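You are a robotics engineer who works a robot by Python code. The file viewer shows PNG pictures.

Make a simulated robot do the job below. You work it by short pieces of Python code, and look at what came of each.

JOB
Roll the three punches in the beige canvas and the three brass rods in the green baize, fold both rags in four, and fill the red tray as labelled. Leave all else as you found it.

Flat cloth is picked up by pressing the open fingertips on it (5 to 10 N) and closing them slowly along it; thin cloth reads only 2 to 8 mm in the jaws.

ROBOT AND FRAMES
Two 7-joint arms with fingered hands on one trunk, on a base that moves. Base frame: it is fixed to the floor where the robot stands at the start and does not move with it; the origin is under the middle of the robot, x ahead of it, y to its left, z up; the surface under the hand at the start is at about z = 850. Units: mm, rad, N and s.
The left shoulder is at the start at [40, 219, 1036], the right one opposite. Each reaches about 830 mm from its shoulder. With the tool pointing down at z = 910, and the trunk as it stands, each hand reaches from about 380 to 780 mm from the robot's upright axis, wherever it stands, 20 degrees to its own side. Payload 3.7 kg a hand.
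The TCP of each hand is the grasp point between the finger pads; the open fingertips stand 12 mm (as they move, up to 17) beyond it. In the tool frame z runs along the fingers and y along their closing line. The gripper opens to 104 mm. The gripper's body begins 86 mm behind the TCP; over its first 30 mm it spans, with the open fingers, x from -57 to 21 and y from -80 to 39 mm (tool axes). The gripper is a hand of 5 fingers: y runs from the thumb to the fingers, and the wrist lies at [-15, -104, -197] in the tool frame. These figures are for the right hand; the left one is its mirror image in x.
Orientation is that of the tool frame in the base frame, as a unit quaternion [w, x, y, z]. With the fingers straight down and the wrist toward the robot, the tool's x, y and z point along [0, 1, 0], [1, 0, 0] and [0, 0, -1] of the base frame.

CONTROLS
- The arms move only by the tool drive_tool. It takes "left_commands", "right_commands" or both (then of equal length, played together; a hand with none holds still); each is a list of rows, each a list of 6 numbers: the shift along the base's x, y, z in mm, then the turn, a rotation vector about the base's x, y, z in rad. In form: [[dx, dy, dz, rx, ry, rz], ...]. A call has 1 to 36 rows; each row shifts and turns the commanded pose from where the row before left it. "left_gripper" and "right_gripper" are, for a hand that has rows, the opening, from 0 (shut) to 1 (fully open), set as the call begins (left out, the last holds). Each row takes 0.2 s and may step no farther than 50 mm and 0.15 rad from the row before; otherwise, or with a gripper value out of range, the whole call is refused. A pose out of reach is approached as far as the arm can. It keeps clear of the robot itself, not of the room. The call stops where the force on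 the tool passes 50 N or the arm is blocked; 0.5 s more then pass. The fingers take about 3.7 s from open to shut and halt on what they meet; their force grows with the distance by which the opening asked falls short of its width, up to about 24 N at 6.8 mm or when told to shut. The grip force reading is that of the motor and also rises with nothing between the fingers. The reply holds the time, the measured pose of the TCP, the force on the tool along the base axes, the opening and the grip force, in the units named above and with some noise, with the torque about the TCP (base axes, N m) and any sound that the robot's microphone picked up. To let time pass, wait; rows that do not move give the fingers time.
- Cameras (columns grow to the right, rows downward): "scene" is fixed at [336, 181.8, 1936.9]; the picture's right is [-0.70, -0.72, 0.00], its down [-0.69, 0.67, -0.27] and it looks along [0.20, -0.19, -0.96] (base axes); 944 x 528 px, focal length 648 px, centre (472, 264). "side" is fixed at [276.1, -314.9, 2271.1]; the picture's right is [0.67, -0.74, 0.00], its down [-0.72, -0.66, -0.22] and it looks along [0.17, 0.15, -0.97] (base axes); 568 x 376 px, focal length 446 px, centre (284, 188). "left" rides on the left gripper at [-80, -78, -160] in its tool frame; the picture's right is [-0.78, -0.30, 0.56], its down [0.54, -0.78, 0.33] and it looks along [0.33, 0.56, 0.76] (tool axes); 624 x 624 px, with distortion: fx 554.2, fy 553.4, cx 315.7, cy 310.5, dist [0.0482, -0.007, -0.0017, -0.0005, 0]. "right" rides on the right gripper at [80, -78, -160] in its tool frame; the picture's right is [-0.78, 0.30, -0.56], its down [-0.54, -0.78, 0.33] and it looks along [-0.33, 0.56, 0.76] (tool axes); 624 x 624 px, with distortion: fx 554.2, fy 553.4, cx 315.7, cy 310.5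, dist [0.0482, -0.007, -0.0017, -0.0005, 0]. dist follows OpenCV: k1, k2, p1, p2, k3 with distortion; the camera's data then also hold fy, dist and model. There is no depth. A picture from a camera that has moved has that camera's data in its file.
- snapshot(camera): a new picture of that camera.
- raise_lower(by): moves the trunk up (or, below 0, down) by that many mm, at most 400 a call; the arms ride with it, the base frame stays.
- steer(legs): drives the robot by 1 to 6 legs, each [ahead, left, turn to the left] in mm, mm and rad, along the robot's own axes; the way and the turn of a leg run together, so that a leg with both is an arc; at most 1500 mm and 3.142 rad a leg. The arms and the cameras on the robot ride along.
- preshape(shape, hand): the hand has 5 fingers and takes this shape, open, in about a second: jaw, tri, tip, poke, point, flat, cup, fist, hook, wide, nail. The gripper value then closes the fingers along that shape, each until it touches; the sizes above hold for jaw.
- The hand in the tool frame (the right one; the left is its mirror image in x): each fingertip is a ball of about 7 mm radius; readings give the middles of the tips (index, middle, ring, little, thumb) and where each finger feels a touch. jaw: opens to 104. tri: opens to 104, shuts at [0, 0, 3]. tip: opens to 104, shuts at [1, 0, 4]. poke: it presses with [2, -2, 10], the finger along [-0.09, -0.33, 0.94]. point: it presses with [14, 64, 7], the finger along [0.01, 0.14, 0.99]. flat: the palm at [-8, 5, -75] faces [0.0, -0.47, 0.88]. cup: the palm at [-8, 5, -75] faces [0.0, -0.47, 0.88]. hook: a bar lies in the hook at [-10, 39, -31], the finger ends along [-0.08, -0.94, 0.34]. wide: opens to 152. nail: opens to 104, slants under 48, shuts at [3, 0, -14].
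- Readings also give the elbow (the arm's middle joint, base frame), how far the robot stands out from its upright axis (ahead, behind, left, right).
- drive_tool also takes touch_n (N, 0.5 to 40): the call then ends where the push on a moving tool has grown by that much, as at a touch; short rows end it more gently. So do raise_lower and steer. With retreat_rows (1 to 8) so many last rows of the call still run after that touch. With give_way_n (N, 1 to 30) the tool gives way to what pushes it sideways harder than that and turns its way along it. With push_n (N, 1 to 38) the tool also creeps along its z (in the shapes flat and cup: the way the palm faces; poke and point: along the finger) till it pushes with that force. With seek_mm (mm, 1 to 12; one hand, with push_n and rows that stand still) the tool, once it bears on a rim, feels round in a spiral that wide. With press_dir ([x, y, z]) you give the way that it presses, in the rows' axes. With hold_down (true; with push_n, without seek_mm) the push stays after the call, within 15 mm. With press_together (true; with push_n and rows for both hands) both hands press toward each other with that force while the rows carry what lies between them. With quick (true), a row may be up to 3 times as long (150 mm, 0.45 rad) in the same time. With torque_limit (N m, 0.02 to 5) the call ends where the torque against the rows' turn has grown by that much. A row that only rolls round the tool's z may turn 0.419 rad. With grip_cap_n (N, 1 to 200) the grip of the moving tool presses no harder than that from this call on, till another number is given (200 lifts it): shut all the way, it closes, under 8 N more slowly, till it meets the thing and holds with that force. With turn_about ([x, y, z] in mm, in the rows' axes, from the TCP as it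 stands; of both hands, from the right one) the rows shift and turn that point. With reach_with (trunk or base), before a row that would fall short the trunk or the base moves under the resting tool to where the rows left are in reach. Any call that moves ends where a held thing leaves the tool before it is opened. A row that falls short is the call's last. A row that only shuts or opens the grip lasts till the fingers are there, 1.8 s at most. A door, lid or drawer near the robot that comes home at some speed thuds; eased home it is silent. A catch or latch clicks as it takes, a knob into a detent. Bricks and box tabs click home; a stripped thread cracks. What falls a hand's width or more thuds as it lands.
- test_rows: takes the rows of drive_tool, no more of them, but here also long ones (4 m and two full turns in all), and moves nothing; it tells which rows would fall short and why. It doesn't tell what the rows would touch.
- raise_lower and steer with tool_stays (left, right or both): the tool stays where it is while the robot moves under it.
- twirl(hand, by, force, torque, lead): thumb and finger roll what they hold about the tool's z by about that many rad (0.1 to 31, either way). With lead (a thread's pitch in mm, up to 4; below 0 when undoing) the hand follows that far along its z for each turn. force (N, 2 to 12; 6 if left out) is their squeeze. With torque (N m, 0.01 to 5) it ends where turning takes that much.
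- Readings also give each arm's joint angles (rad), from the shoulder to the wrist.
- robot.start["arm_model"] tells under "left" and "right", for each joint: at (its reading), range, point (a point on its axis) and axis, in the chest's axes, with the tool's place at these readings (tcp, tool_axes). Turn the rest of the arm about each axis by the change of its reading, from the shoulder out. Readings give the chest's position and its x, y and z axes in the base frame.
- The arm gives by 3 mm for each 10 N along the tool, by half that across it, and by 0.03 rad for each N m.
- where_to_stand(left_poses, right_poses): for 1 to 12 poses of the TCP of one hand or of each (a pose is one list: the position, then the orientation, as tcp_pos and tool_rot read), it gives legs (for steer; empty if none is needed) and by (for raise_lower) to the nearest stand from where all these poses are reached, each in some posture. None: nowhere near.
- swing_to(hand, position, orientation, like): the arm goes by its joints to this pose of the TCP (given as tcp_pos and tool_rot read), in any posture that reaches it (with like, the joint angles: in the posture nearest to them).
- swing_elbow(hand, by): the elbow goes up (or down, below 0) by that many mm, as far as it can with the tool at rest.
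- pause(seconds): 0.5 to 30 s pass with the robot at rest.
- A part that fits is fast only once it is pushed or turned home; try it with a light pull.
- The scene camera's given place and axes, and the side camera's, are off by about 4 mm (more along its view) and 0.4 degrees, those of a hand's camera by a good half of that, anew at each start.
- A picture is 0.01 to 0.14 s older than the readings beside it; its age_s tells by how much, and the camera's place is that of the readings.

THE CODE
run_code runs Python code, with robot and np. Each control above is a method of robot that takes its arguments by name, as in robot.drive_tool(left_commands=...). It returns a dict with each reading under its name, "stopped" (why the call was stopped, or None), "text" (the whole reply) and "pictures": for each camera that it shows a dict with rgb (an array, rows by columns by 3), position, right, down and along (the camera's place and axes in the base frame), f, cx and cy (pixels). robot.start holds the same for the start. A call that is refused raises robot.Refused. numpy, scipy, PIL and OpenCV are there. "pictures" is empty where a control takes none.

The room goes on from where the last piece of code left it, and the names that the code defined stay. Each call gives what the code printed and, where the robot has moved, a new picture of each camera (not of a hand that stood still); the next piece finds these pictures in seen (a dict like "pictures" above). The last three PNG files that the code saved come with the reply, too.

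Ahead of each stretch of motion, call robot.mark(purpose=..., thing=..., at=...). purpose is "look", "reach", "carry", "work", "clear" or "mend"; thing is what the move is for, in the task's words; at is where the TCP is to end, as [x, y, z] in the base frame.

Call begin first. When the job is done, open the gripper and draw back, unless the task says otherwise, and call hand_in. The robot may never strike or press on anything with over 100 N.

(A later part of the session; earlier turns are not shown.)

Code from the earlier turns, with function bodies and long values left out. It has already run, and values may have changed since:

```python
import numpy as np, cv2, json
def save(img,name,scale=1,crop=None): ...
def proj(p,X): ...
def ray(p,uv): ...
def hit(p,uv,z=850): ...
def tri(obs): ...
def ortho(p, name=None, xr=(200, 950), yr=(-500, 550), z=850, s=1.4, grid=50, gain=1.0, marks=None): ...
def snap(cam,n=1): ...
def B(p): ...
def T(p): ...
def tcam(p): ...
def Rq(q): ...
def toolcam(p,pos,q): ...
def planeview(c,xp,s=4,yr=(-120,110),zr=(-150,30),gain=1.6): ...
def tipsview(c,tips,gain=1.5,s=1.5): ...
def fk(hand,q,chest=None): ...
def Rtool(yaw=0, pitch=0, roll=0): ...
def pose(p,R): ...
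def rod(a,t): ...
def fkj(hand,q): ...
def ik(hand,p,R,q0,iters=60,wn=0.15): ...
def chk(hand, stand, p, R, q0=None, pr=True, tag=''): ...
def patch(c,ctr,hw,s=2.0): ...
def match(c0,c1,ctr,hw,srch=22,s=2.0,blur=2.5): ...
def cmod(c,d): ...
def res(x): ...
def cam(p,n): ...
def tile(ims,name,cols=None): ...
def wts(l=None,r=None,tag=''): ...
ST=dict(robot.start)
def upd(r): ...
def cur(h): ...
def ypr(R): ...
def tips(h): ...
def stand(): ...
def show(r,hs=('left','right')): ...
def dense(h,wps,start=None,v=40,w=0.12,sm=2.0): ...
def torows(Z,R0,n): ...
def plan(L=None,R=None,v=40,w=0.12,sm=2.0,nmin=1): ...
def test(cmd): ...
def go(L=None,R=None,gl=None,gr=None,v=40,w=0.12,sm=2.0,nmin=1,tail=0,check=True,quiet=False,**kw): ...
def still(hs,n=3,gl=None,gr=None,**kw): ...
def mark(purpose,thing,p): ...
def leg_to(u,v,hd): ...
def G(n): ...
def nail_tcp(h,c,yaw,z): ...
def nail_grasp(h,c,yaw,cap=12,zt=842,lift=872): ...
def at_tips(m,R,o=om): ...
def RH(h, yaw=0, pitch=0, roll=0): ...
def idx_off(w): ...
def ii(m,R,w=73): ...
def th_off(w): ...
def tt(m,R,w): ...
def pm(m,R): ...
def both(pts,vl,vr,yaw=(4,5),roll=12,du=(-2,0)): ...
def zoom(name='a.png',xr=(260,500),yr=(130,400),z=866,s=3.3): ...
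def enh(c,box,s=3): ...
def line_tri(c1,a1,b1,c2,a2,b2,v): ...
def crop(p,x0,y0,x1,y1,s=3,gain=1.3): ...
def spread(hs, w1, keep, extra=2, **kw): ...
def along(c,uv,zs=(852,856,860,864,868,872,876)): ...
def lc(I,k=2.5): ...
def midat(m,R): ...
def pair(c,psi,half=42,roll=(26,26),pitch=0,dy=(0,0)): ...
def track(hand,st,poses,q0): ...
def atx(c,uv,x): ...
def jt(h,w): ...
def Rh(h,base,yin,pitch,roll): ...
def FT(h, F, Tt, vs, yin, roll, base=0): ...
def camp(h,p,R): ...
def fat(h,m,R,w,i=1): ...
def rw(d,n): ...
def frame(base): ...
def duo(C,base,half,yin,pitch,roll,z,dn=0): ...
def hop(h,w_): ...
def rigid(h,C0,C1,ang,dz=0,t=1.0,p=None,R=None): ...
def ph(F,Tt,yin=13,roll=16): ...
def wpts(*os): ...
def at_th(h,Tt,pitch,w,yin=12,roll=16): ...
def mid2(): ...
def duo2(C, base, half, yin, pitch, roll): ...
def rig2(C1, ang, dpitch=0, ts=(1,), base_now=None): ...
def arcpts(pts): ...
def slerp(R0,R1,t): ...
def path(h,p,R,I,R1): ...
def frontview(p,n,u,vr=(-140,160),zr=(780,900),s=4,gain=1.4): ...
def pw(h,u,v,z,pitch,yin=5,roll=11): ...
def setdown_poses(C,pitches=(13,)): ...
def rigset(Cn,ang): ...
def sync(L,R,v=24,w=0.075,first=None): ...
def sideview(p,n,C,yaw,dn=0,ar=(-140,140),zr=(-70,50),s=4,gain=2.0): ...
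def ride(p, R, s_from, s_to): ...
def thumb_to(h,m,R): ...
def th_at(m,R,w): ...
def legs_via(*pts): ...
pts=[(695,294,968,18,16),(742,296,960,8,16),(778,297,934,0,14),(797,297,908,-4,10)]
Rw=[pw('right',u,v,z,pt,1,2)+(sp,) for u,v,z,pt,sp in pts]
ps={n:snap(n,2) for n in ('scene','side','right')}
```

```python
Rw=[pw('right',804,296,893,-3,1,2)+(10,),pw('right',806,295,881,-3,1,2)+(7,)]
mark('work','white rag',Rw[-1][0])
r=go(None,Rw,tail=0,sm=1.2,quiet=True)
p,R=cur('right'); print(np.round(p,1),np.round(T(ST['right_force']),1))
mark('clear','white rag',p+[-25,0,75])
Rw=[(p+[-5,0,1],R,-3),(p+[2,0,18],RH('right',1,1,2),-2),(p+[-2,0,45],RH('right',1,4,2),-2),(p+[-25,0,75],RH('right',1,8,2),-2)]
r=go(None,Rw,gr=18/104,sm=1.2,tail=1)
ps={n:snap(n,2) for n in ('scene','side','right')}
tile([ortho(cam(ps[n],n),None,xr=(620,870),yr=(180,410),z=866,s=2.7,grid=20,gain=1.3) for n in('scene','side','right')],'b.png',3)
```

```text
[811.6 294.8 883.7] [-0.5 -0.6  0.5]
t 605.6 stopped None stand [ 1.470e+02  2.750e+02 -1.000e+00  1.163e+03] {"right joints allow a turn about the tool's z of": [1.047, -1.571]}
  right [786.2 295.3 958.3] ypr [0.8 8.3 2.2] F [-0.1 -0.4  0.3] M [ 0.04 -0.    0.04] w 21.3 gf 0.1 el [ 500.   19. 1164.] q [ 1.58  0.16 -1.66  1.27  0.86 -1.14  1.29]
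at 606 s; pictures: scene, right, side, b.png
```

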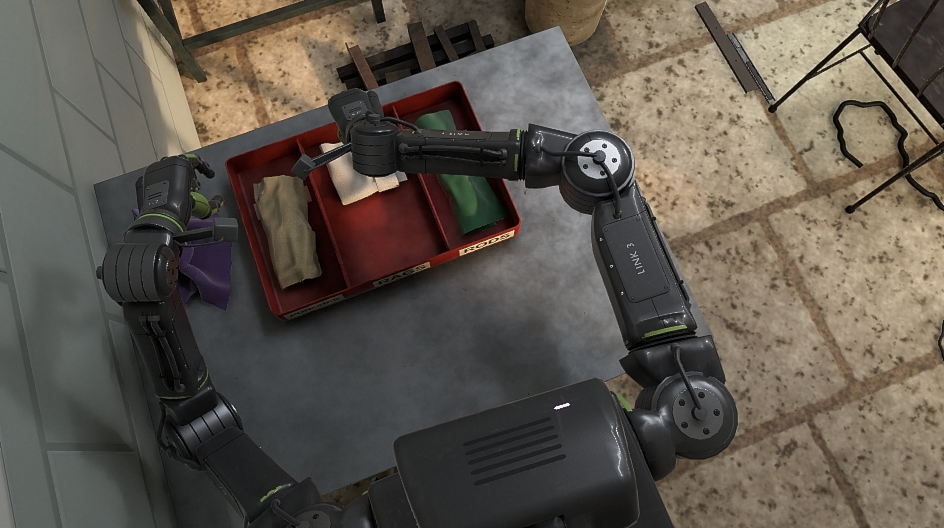

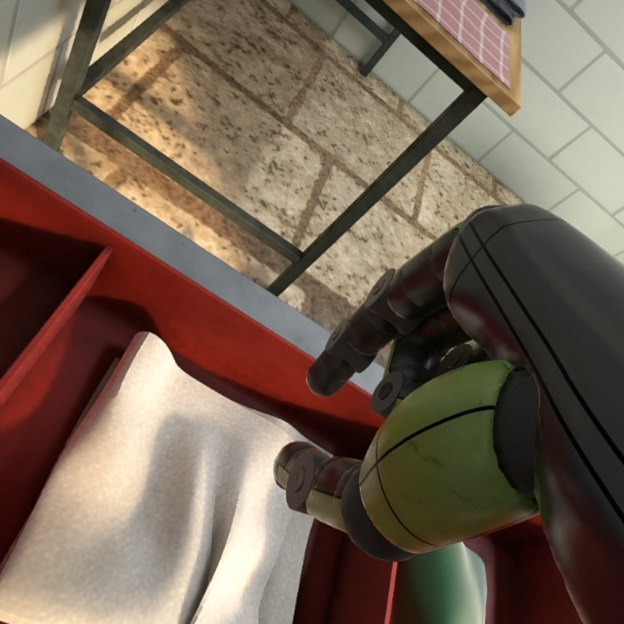

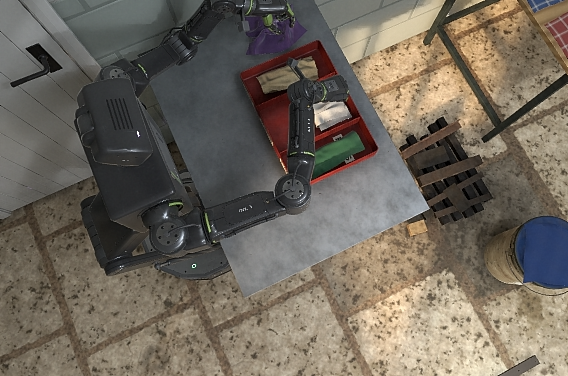

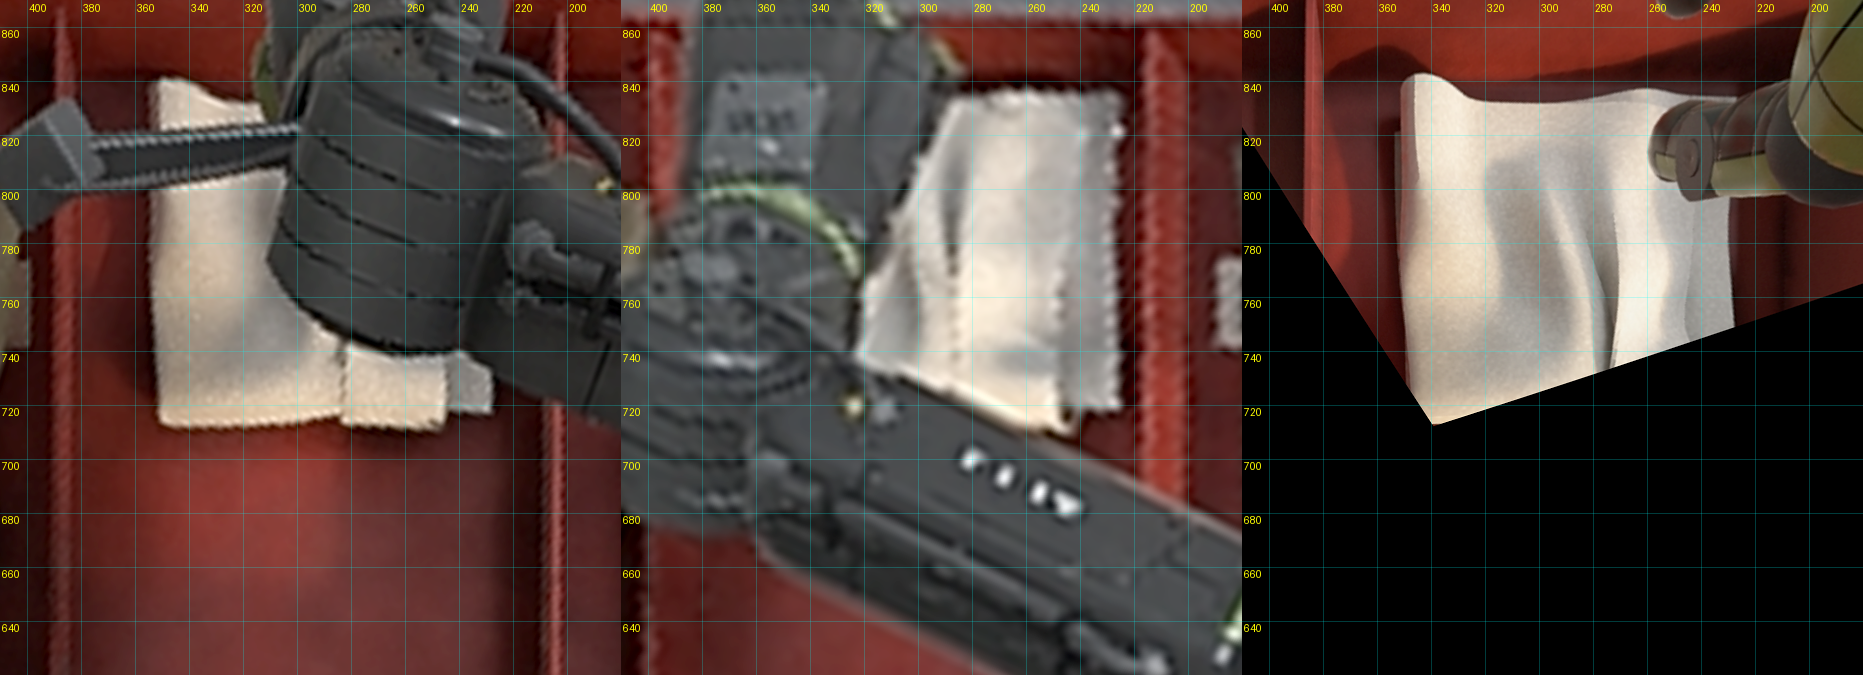

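```python
mark('reach','purple rag',(449,465,1075))
r=upd(robot.steer(legs=legs_via((-120,230,0)))); show(r)
ps={n:snap(n,3) for n in ('scene','side','left')}
tile([ortho(cam(ps[n],n),None,xr=(570,880),yr=(520,770),z=853,s=2.6,grid=20,gain=1.7) for n in('scene','side','left')],'a.png',3)
tile([ortho(cam(ps[n],n),None,xr=(540,880),yr=(70,530),z=866,s=2.1,grid=0,gain=1.3) for n in('scene','side')],'b.png',2)
```

```text
t 608.1 stopped None stand [-1.200e+02  2.210e+02  1.000e+00  1.162e+03] {}
  left [ 441.9  471.5 1074.8] ypr [ -2.6  17.7 -13. ] F [-0.2 -0.6 -0.8] M [ 0.04 -0.11  0.11] w 26.2 gf 0.1 el [130. 599. 984.] q [ 0.8   0.5  -0.1   1.92  0.7  -1.61  0.38]
  right [518.  262.5 958.7] ypr [2.  8.3 2.2] F [-0.3 -0.6  0.8] M [0.05 0.02 0.05] w 21.3 gf 0.0 el [ 238.  -19. 1164.] q [ 1.58  0.16 -1.66  1.26  0.86 -1.14  1.29]
at 608 s; pictures: scene, right, left, side, a.png, b.png
```

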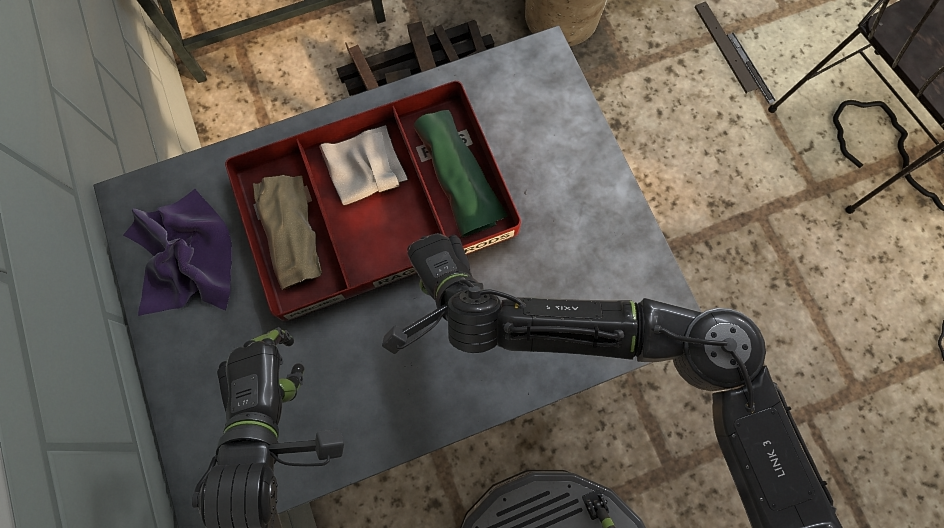

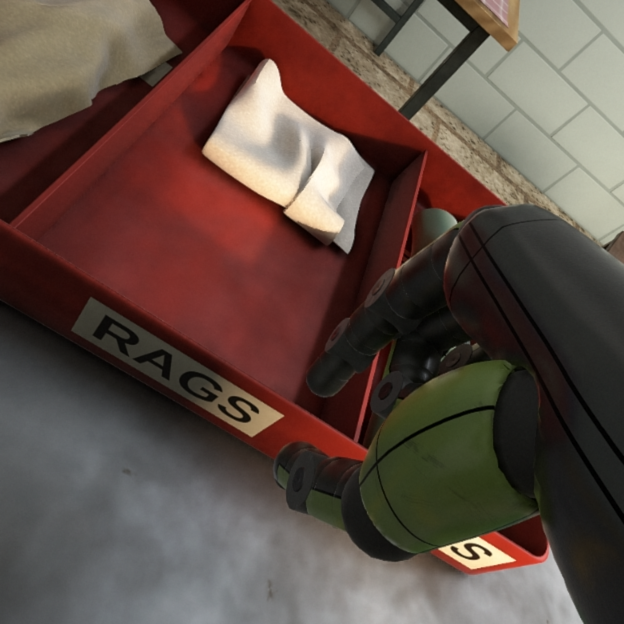

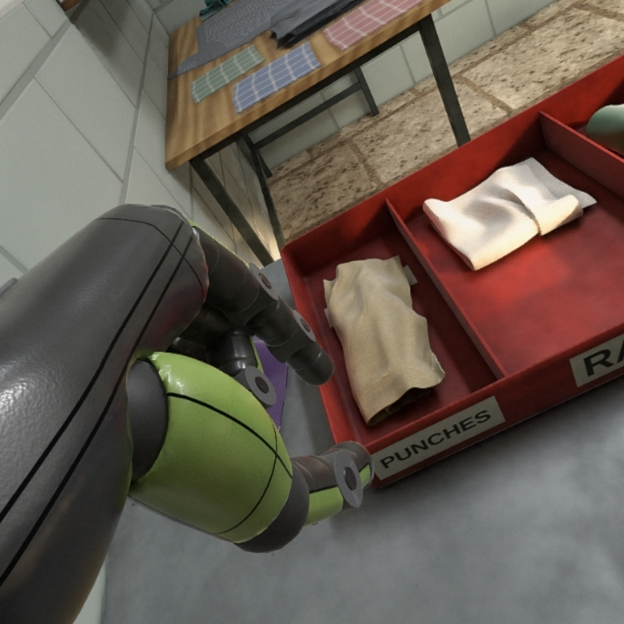

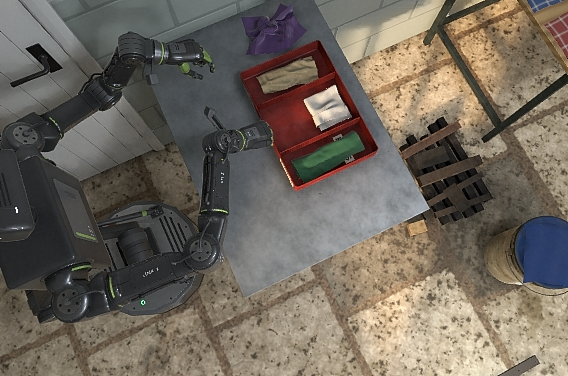

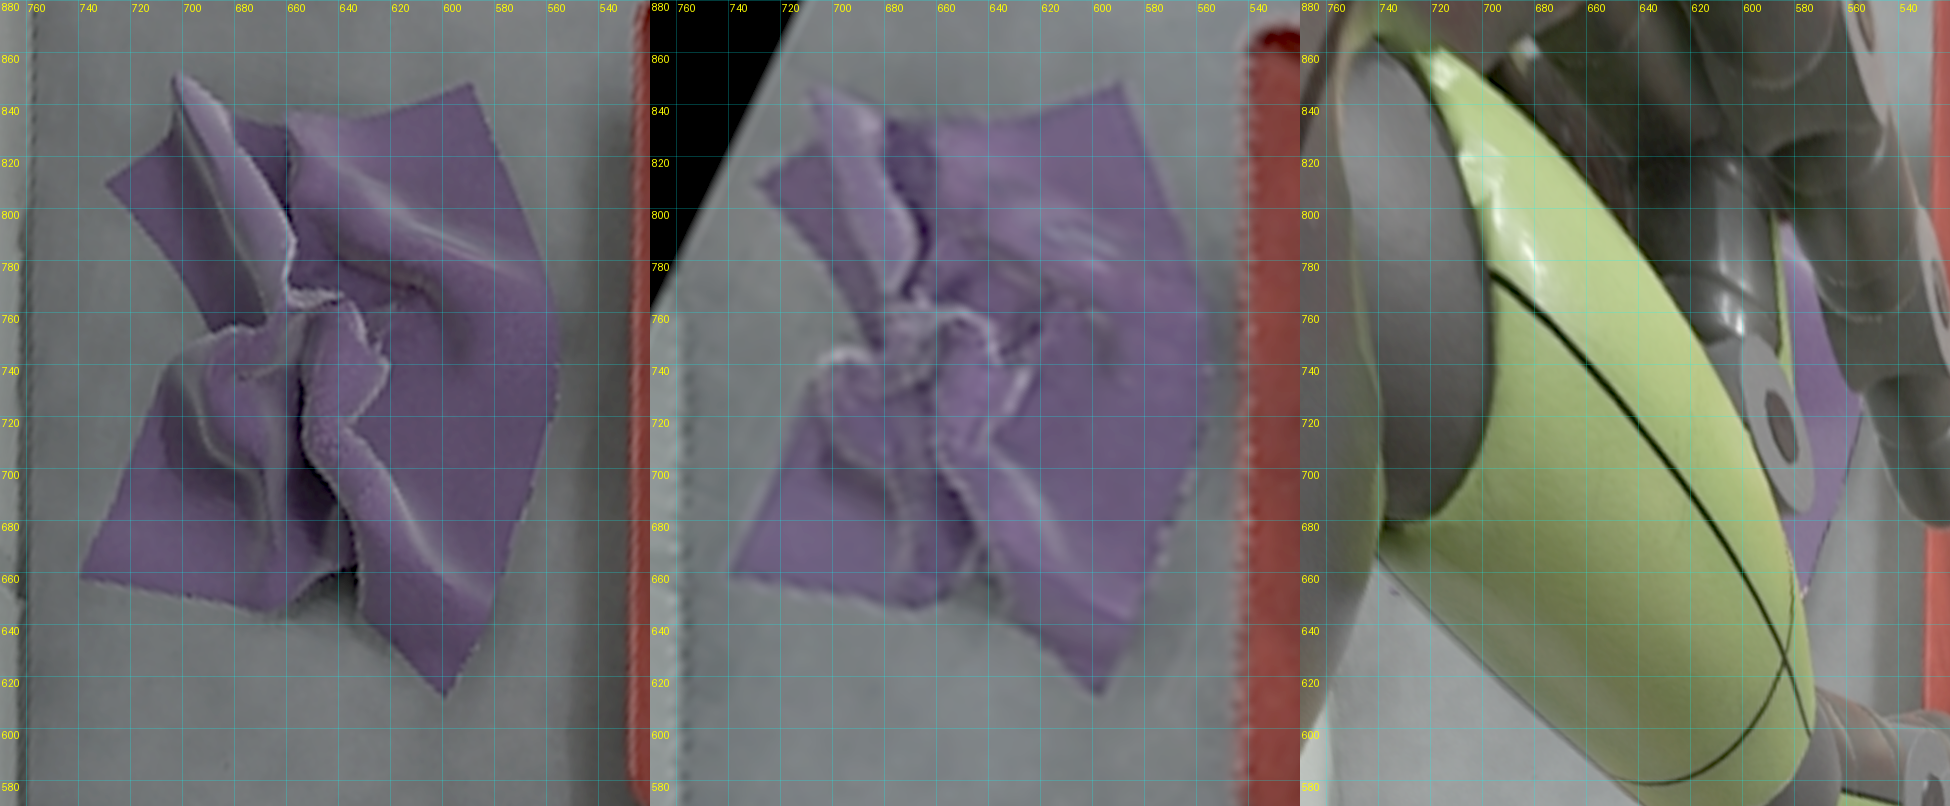

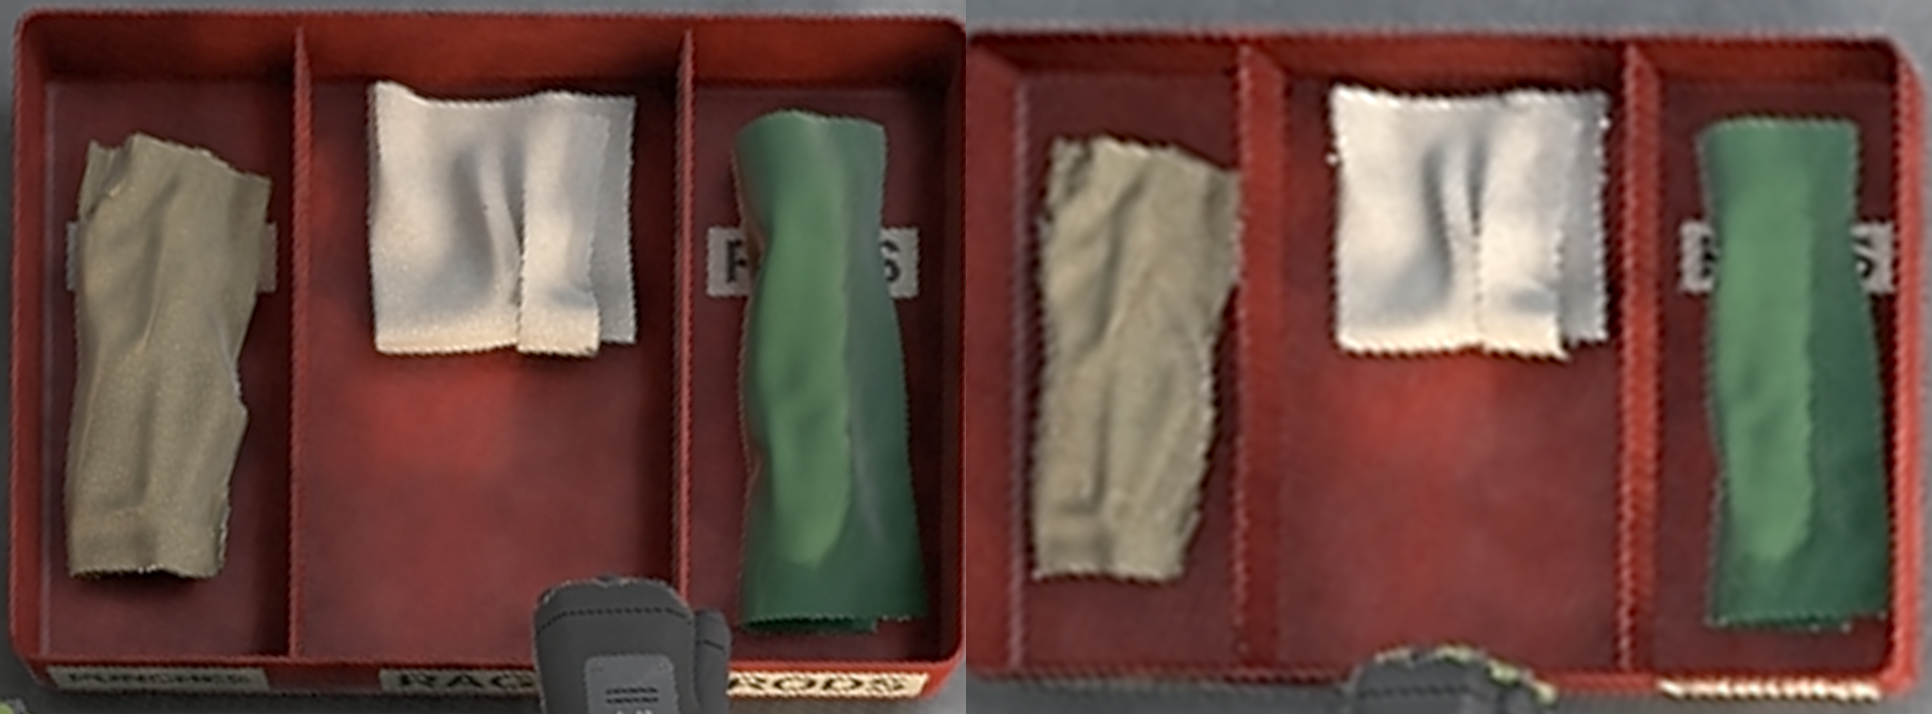

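```python
pl,Rl=cur('left'); pr_,Rr=cur('right')
RP=Rtool(6,22,-3); w=36
Lw=[(np.array([560,550,985.]),slerp(Rl,RP,0.6),42),(tt((622,598,895),RP,w)[0],RP,36),(tt((628,602,866),RP,w)[0],RP,14)]
RW=RH('right',5,25,8)
Rw=[(np.array([450,150,960.]),slerp(Rr,RW,0.5),42),(np.array([380,20,955.]),RW,42),(np.array([370,0,955.]),RW,42)]
Lo,Ro=sync(Lw,Rw,w=0.11)
mark('reach','purple rag',Lw[-1][0])
r=go(Lo,Ro,gl=w/104,gr=0.5,tail=1)
print(np.round(tips('left')[[0,4]],1))
p1=snap('left',2)
tile([ortho(cam(p1,'left'),None,xr=(570,760),yr=(520,700),z=852,s=4.5,grid=20,gain=1.7,marks=[tips('left')[4]])],'a.png',1)
```

```text
t 611.9 stopped None stand [-1.200e+02  2.210e+02  1.000e+00  1.156e+03] {"left joints allow a turn about the tool's z of": [0.0, -0.873], "right joints allow a turn about the tool's z of": [1.92, -0.524]}
  left [650.9 604.3 878.6] ypr [ 5.8 21.8 -2.7] F [ 0.1 -0.3 -0.8] M [ 0.01 -0.08  0.05] w 36.8 gf 0.0 el [ 190.  550. 1030.] q [ 1.07  0.34 -0.23  0.55  0.56 -0.59 -0.18]
  right [ 3.705e+02 -6.000e-01  9.554e+02] ypr [ 4.7 24.9  7.8] F [-0.5 -0.3  0.7] M [0.   0.02 0.03] w 50.8 gf 0.0 el [  28. -291. 1142.] q [ 1.46  1.3  -1.72  2.29  0.31 -0.82  1.49]
[[676.1 606.4 883.9]
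 [627.5 601.4 865.7]]
at 612 s; pictures: scene, right, left, side, a.png
```

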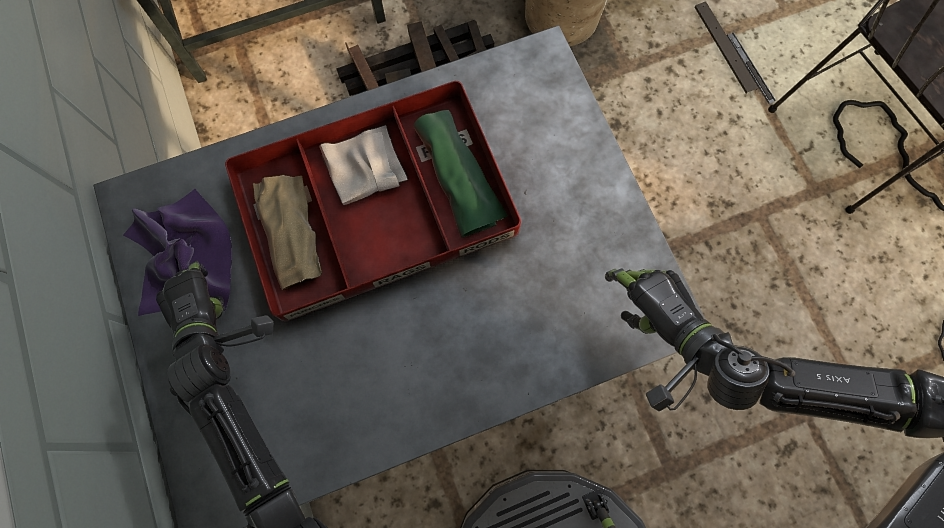

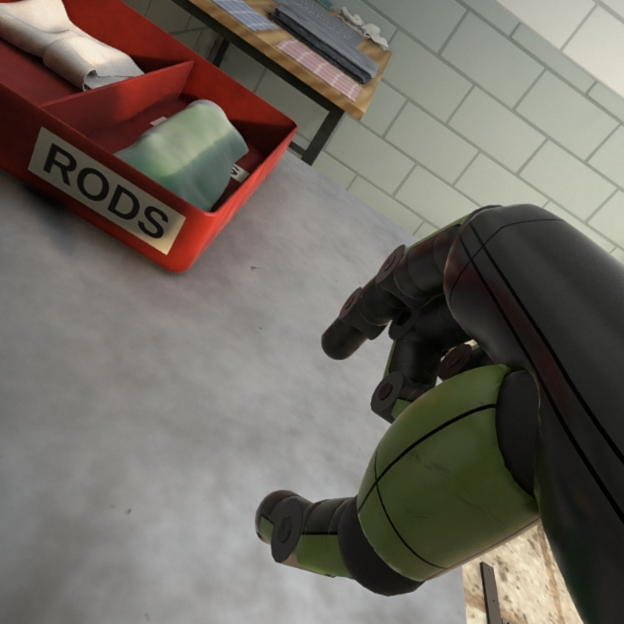

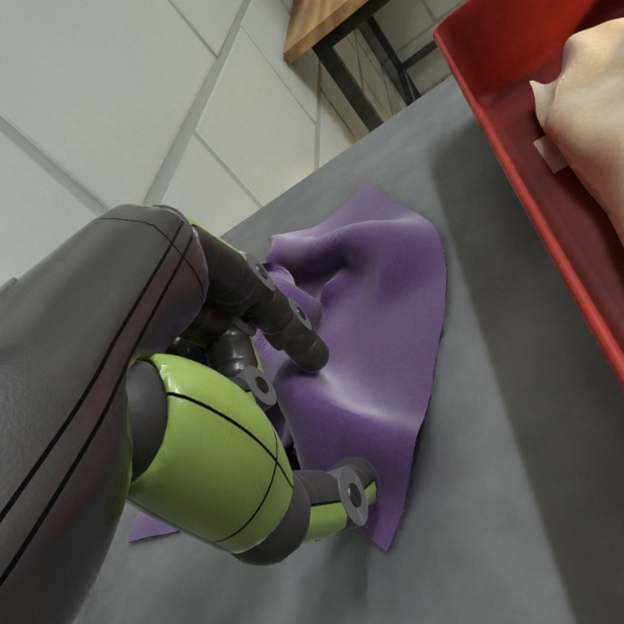

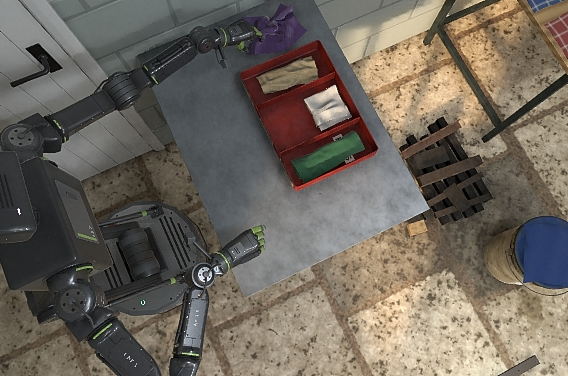

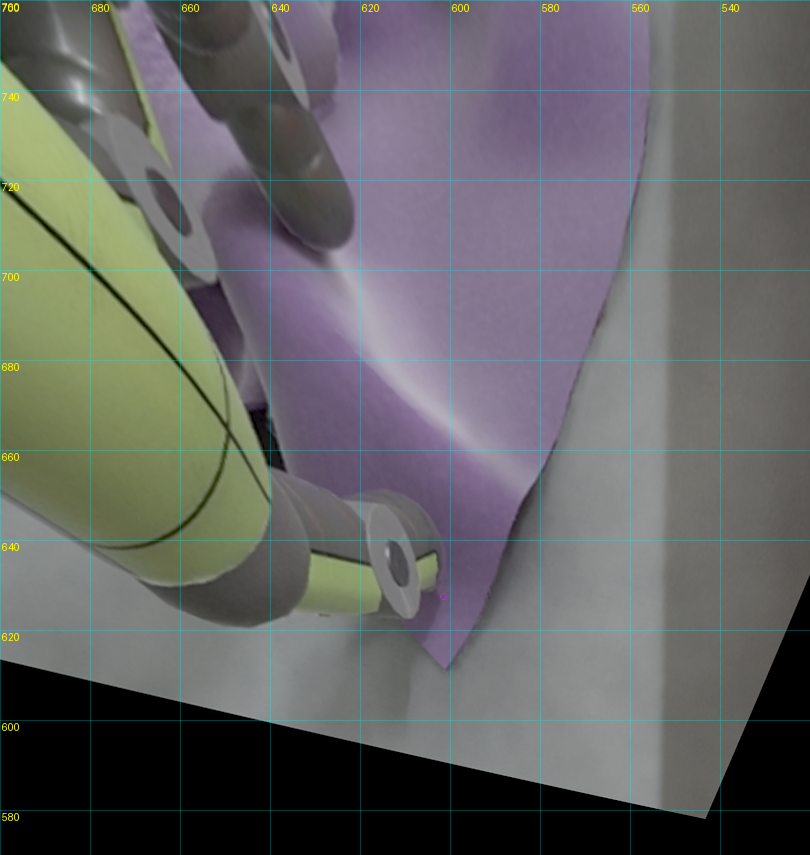

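```python
w=37
mark('reach','purple rag',tt((631,606,859),RP,w)[0])
r=go([tt((631,606,860.5),RP,w)+(5,)],None,sm=1.0,quiet=True)
r=still(['left'],3,push_n=4.5,press_dir=[0,0,-1])
z0=tips('left')[4][2]; print(np.round(tips('left')[4],1))
Lw=[tt((600,603,z0),RP,w)+(10,),tt((510,588,z0),Rtool(4,20,-3),w)+(20,),tt((440,530,z0),Rtool(0,18,-3),w)+(20,)]
mark('carry','purple rag',Lw[-1][0])
r=go(Lw,None,push_n=4.5,press_dir=[0,0,-1])
print(np.round(tips('left')[4],1))
```

```text
t 614.1 stopped None stand [-1.200e+02  2.210e+02  1.000e+00  1.156e+03] {'left_mean force': [-0.55, -0.04, 2.05], 'right_mean force': [-0.49, -0.18, 0.49], "left joints allow a turn about the tool's z of": [0.0, 0.0]}
  left [654.7 608.8 871.5] ypr [ 6.  22.1 -3.2] F [-0.4 -0.3  4. ] M [-0.01  0.02  0.06] w 35.7 gf 0.0 el [ 197.  546. 1045.] q [ 1.13  0.33 -0.22  0.4   0.63 -0.52 -0.29]
[633.1 607.  860.2]
t 617.6 stopped None stand [-1.200e+02  2.210e+02  1.000e+00  1.156e+03] {"left joints allow a turn about the tool's z of": [3.142, -3.491]}
  left [464.6 530.4 870.7] ypr [ 0.1 18.3 -2.8] F [0.8 0.9 5.1] M [-0.    0.06 -0.01] w 36.4 gf 0.1 el [ 38. 601. 907.] q [ 0.38  0.51 -0.12  1.75  0.44 -1.09  0.22]
[441.3 529.9 859.5]
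at 618 s; pictures: scene, left, side
```

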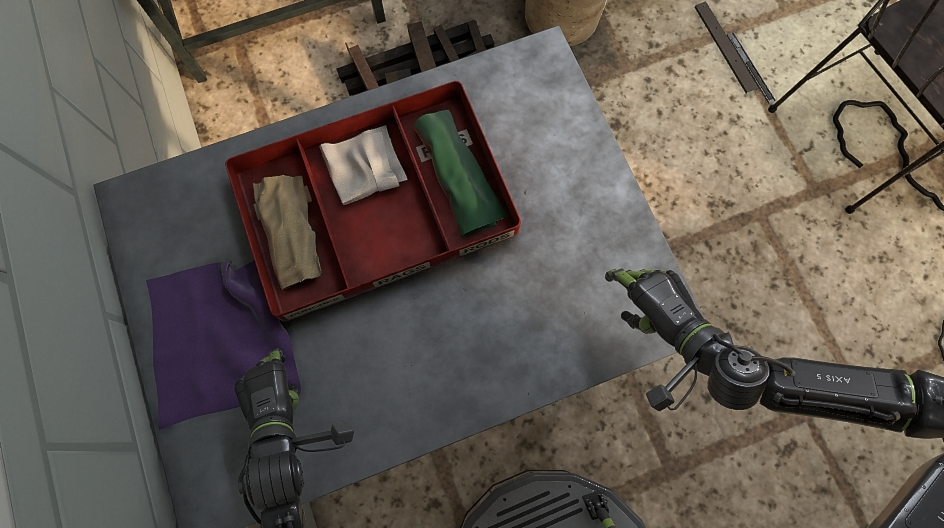

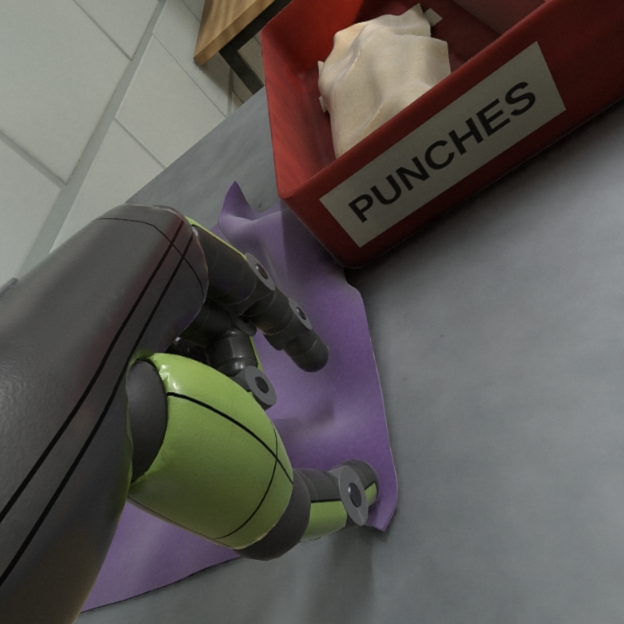

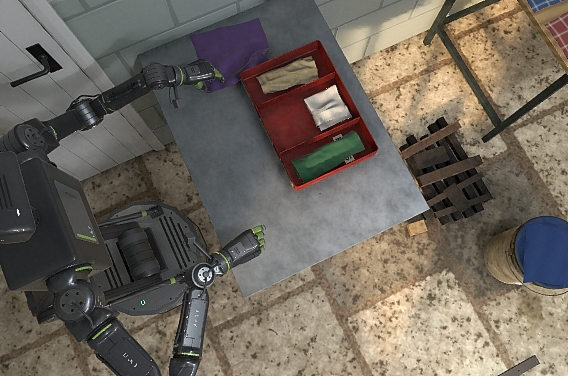

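```python
ps={n:snap(n,2) for n in ('scene','side')}
tile([ortho(cam(ps[n],n),None,xr=(400,760),yr=(460,800),z=852,s=2.6,grid=20,gain=1.7) for n in('scene','side')],'a.png',2)
```

```text
at 618 s; pictures: a.png
```

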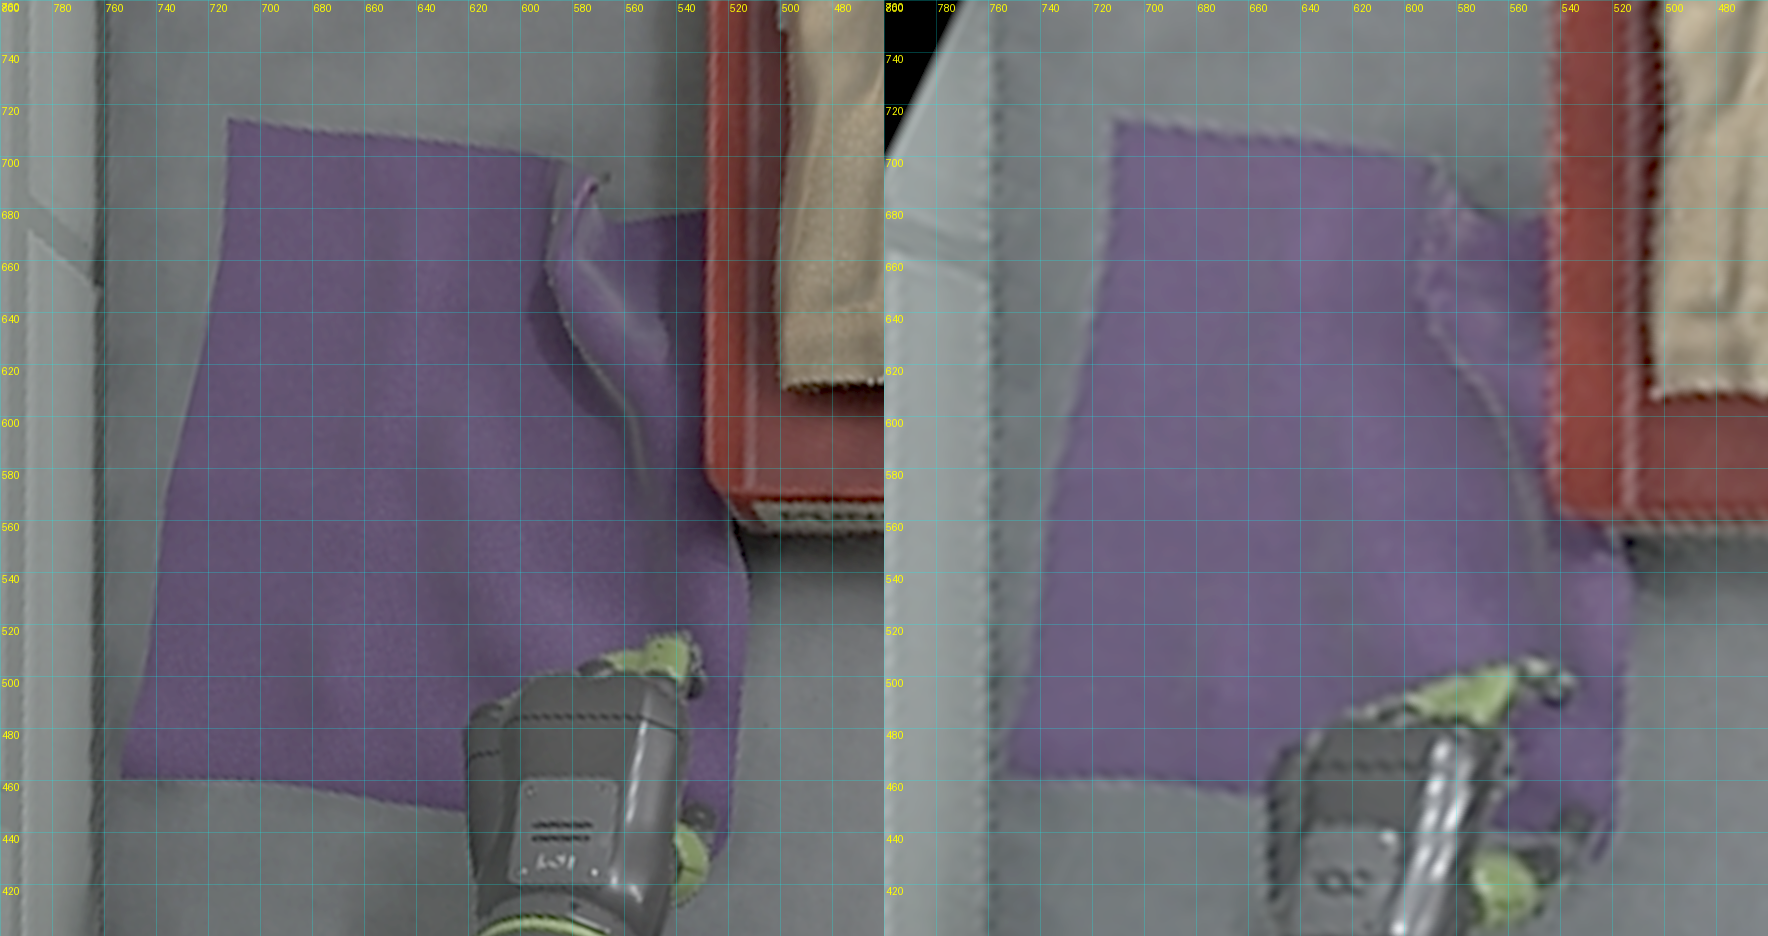

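```python
w=37; R1=Rtool(10,18,-2)
pl,Rl=cur('left')
Lw=[(pl+[3,5,16],Rl,14),tt((485,635,880),R1,w)+(32,),tt((494,650,860.5),R1,w)+(12,)]
mark('reach','purple rag',Lw[-1][0])
r=go(Lw,None,quiet=True)
r=still(['left'],3,push_n=4.5,press_dir=[0,0,-1])
z0=tips('left')[4][2]; print(np.round(tips('left')[4],1))
Lw=[tt((470,650,z0),R1,w)+(10,),tt((400,646,z0),Rtool(16,15,-2),w)+(20,),tt((345,640,z0),Rtool(22,12,-2),w)+(18,)]
mark('carry','purple rag',Lw[-1][0])
r=go(Lw,None,push_n=4.5,press_dir=[0,0,-1])
print(np.round(tips('left')[4],1))
ps={n:snap(n,2) for n in ('scene','side')}
tile([ortho(cam(ps[n],n),None,xr=(240,620),yr=(440,800),z=852,s=2.5,grid=20,gain=1.7) for n in('scene','side')],'a.png',2)
```

```text
t 620.6 stopped None stand [-1.200e+02  2.210e+02  1.000e+00  1.156e+03] {'left_mean force': [-0.76, -0.24, 3.25], 'left_touch': [None, None, None, None, [-3.9, -27.6, 12.8]], 'right_mean force': [-0.47, -0.29, 0.58], "left joints allow a turn about the tool's z of": [1.222, -2.094]}
  left [516.8 654.  869. ] ypr [10.  17.7 -2.1] F [-0.6 -0.7  3.5] M [-0.02  0.05  0.04] w 36.8 gf 0.0 el [ 76. 619. 942.] q [ 0.56  0.58 -0.07  1.36  0.49 -0.96  0.12]
[494.1 649.9 858.4]
t 623.3 stopped None stand [-1.200e+02  2.210e+02  1.000e+00  1.156e+03] {'left_touch': [None, None, None, None, [-3.8, -31.3, 11.4]], "left joints allow a turn about the tool's z of": [3.665, -3.665]}
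  left [368.6 649.6 867.5] ypr [21.8 12.5 -1.9] F [0.8 0.1 4.8] M [-0.04  0.09  0.01] w 37.4 gf 0.2 el [-36. 635. 905.] q [ 0.12  0.62  0.16  1.97  0.34 -1.3   0.46]
[345.  640.9 858.7]
at 623 s; pictures: scene, left, side, a.png
```

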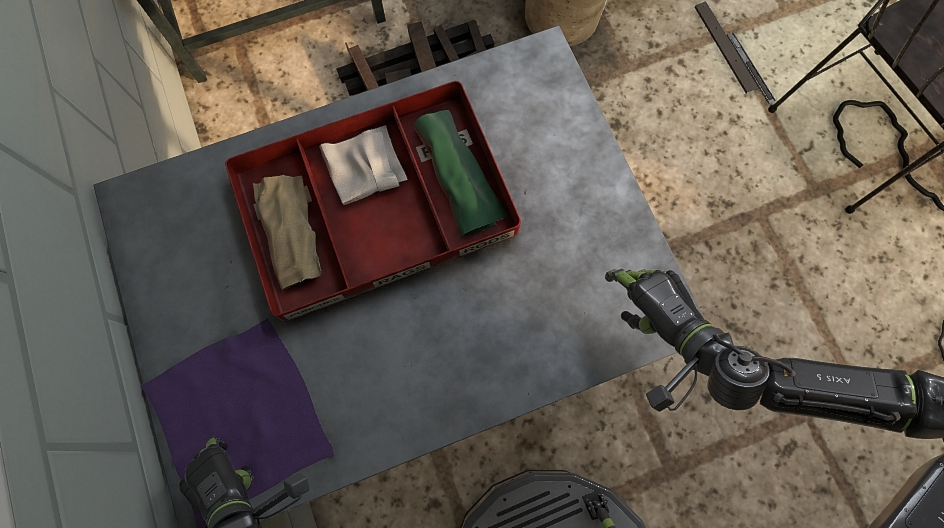

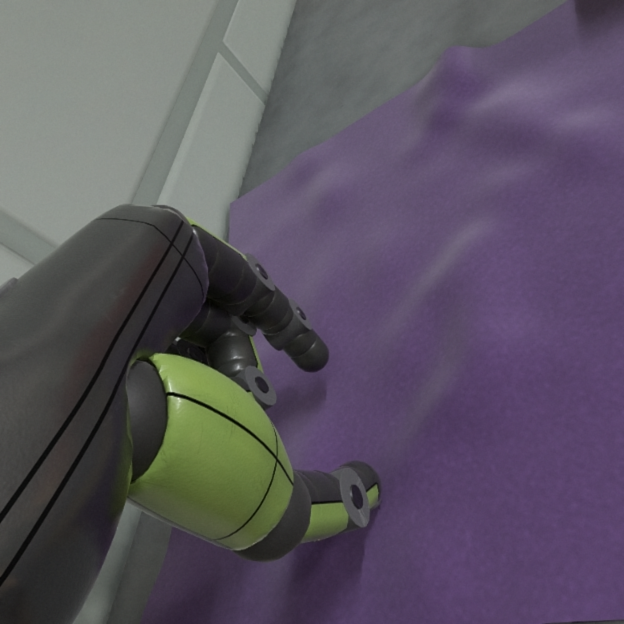

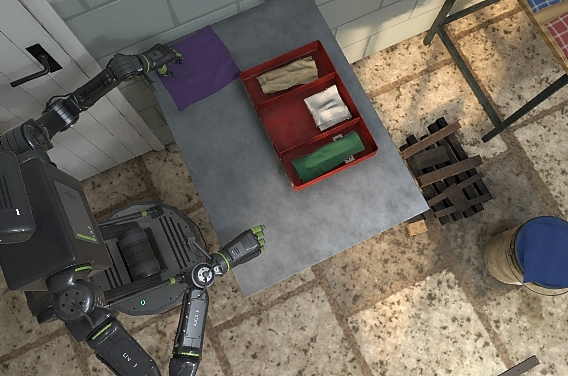

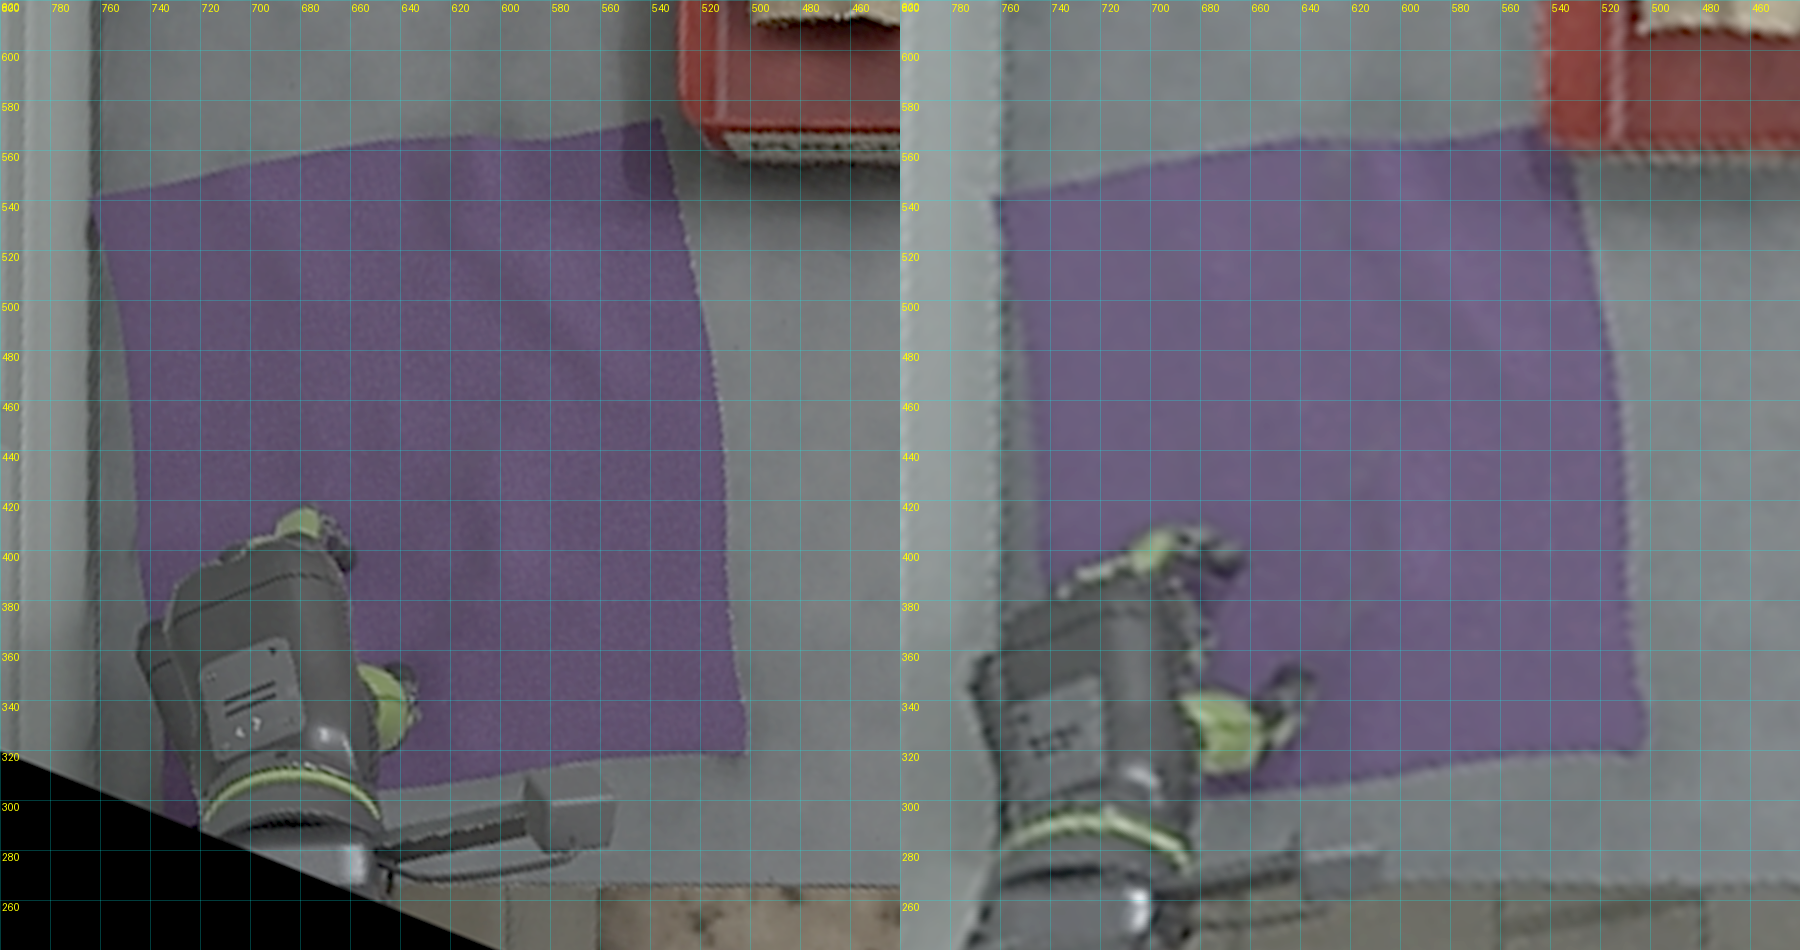

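```python
w=37; R1=Rtool(15,16,-2)
pl,Rl=cur('left')
Lw=[(pl+[6,-5,15],Rl,14),tt((430,566,878),R1,w)+(32,),tt((440,558,860),R1,w)+(12,)]
mark('reach','purple rag',Lw[-1][0])
r=go(Lw,None,quiet=True)
r=still(['left'],3,push_n=4.5,press_dir=[0,0,-1])
z0=tips('left')[4][2]; print(np.round(tips('left')[4],1))
Lw=[tt((412,556,z0),R1,w)+(9,)]
mark('carry','purple rag',(375,290,868))
r=go(Lw,None,push_n=5,press_dir=[0,0,-1],tail=1)
print(np.round(tips('left')[4],1))
ps={n:snap(n,2) for n in ('scene','side')}
tile([ortho(cam(ps[n],n),None,xr=(240,620),yr=(440,800),z=852,s=2.5,grid=20,gain=1.7) for n in('scene','side')],'a.png',2)
```

```text
t 626.3 stopped None stand [-1.200e+02  2.210e+02  1.000e+00  1.156e+03] {'left_mean force': [-0.39, 0.56, 3.59], 'right_mean force': [-0.44, -0.27, 0.66], "left joints allow a turn about the tool's z of": [3.142, -2.967]}
  left [464.2 564.5 868.7] ypr [15.4 15.8 -2.3] F [-0.4  0.4  3.1] M [-0.02  0.06  0.  ] w 37.1 gf 0.1 el [ 47. 588. 904.] q [ 0.41  0.47 -0.12  1.74  0.19 -1.22  0.45]
[441.  558.6 859. ]
t 628.0 stopped None stand [-1.200e+02  2.210e+02  1.000e+00  1.156e+03] {"left joints allow a turn about the tool's z of": [3.491, -3.316]}
  left [436.8 562.2 869.3] ypr [14.8 16.  -1.7] F [ 1.2 -0.   5.8] M [-0.05  0.07  0.02] w 38.1 gf 0.0 el [ 25. 595. 897.] q [ 0.32  0.49 -0.09  1.86  0.19 -1.25  0.46]
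[413.6 556.6 859.5]
at 628 s; pictures: scene, left, side, a.png
```

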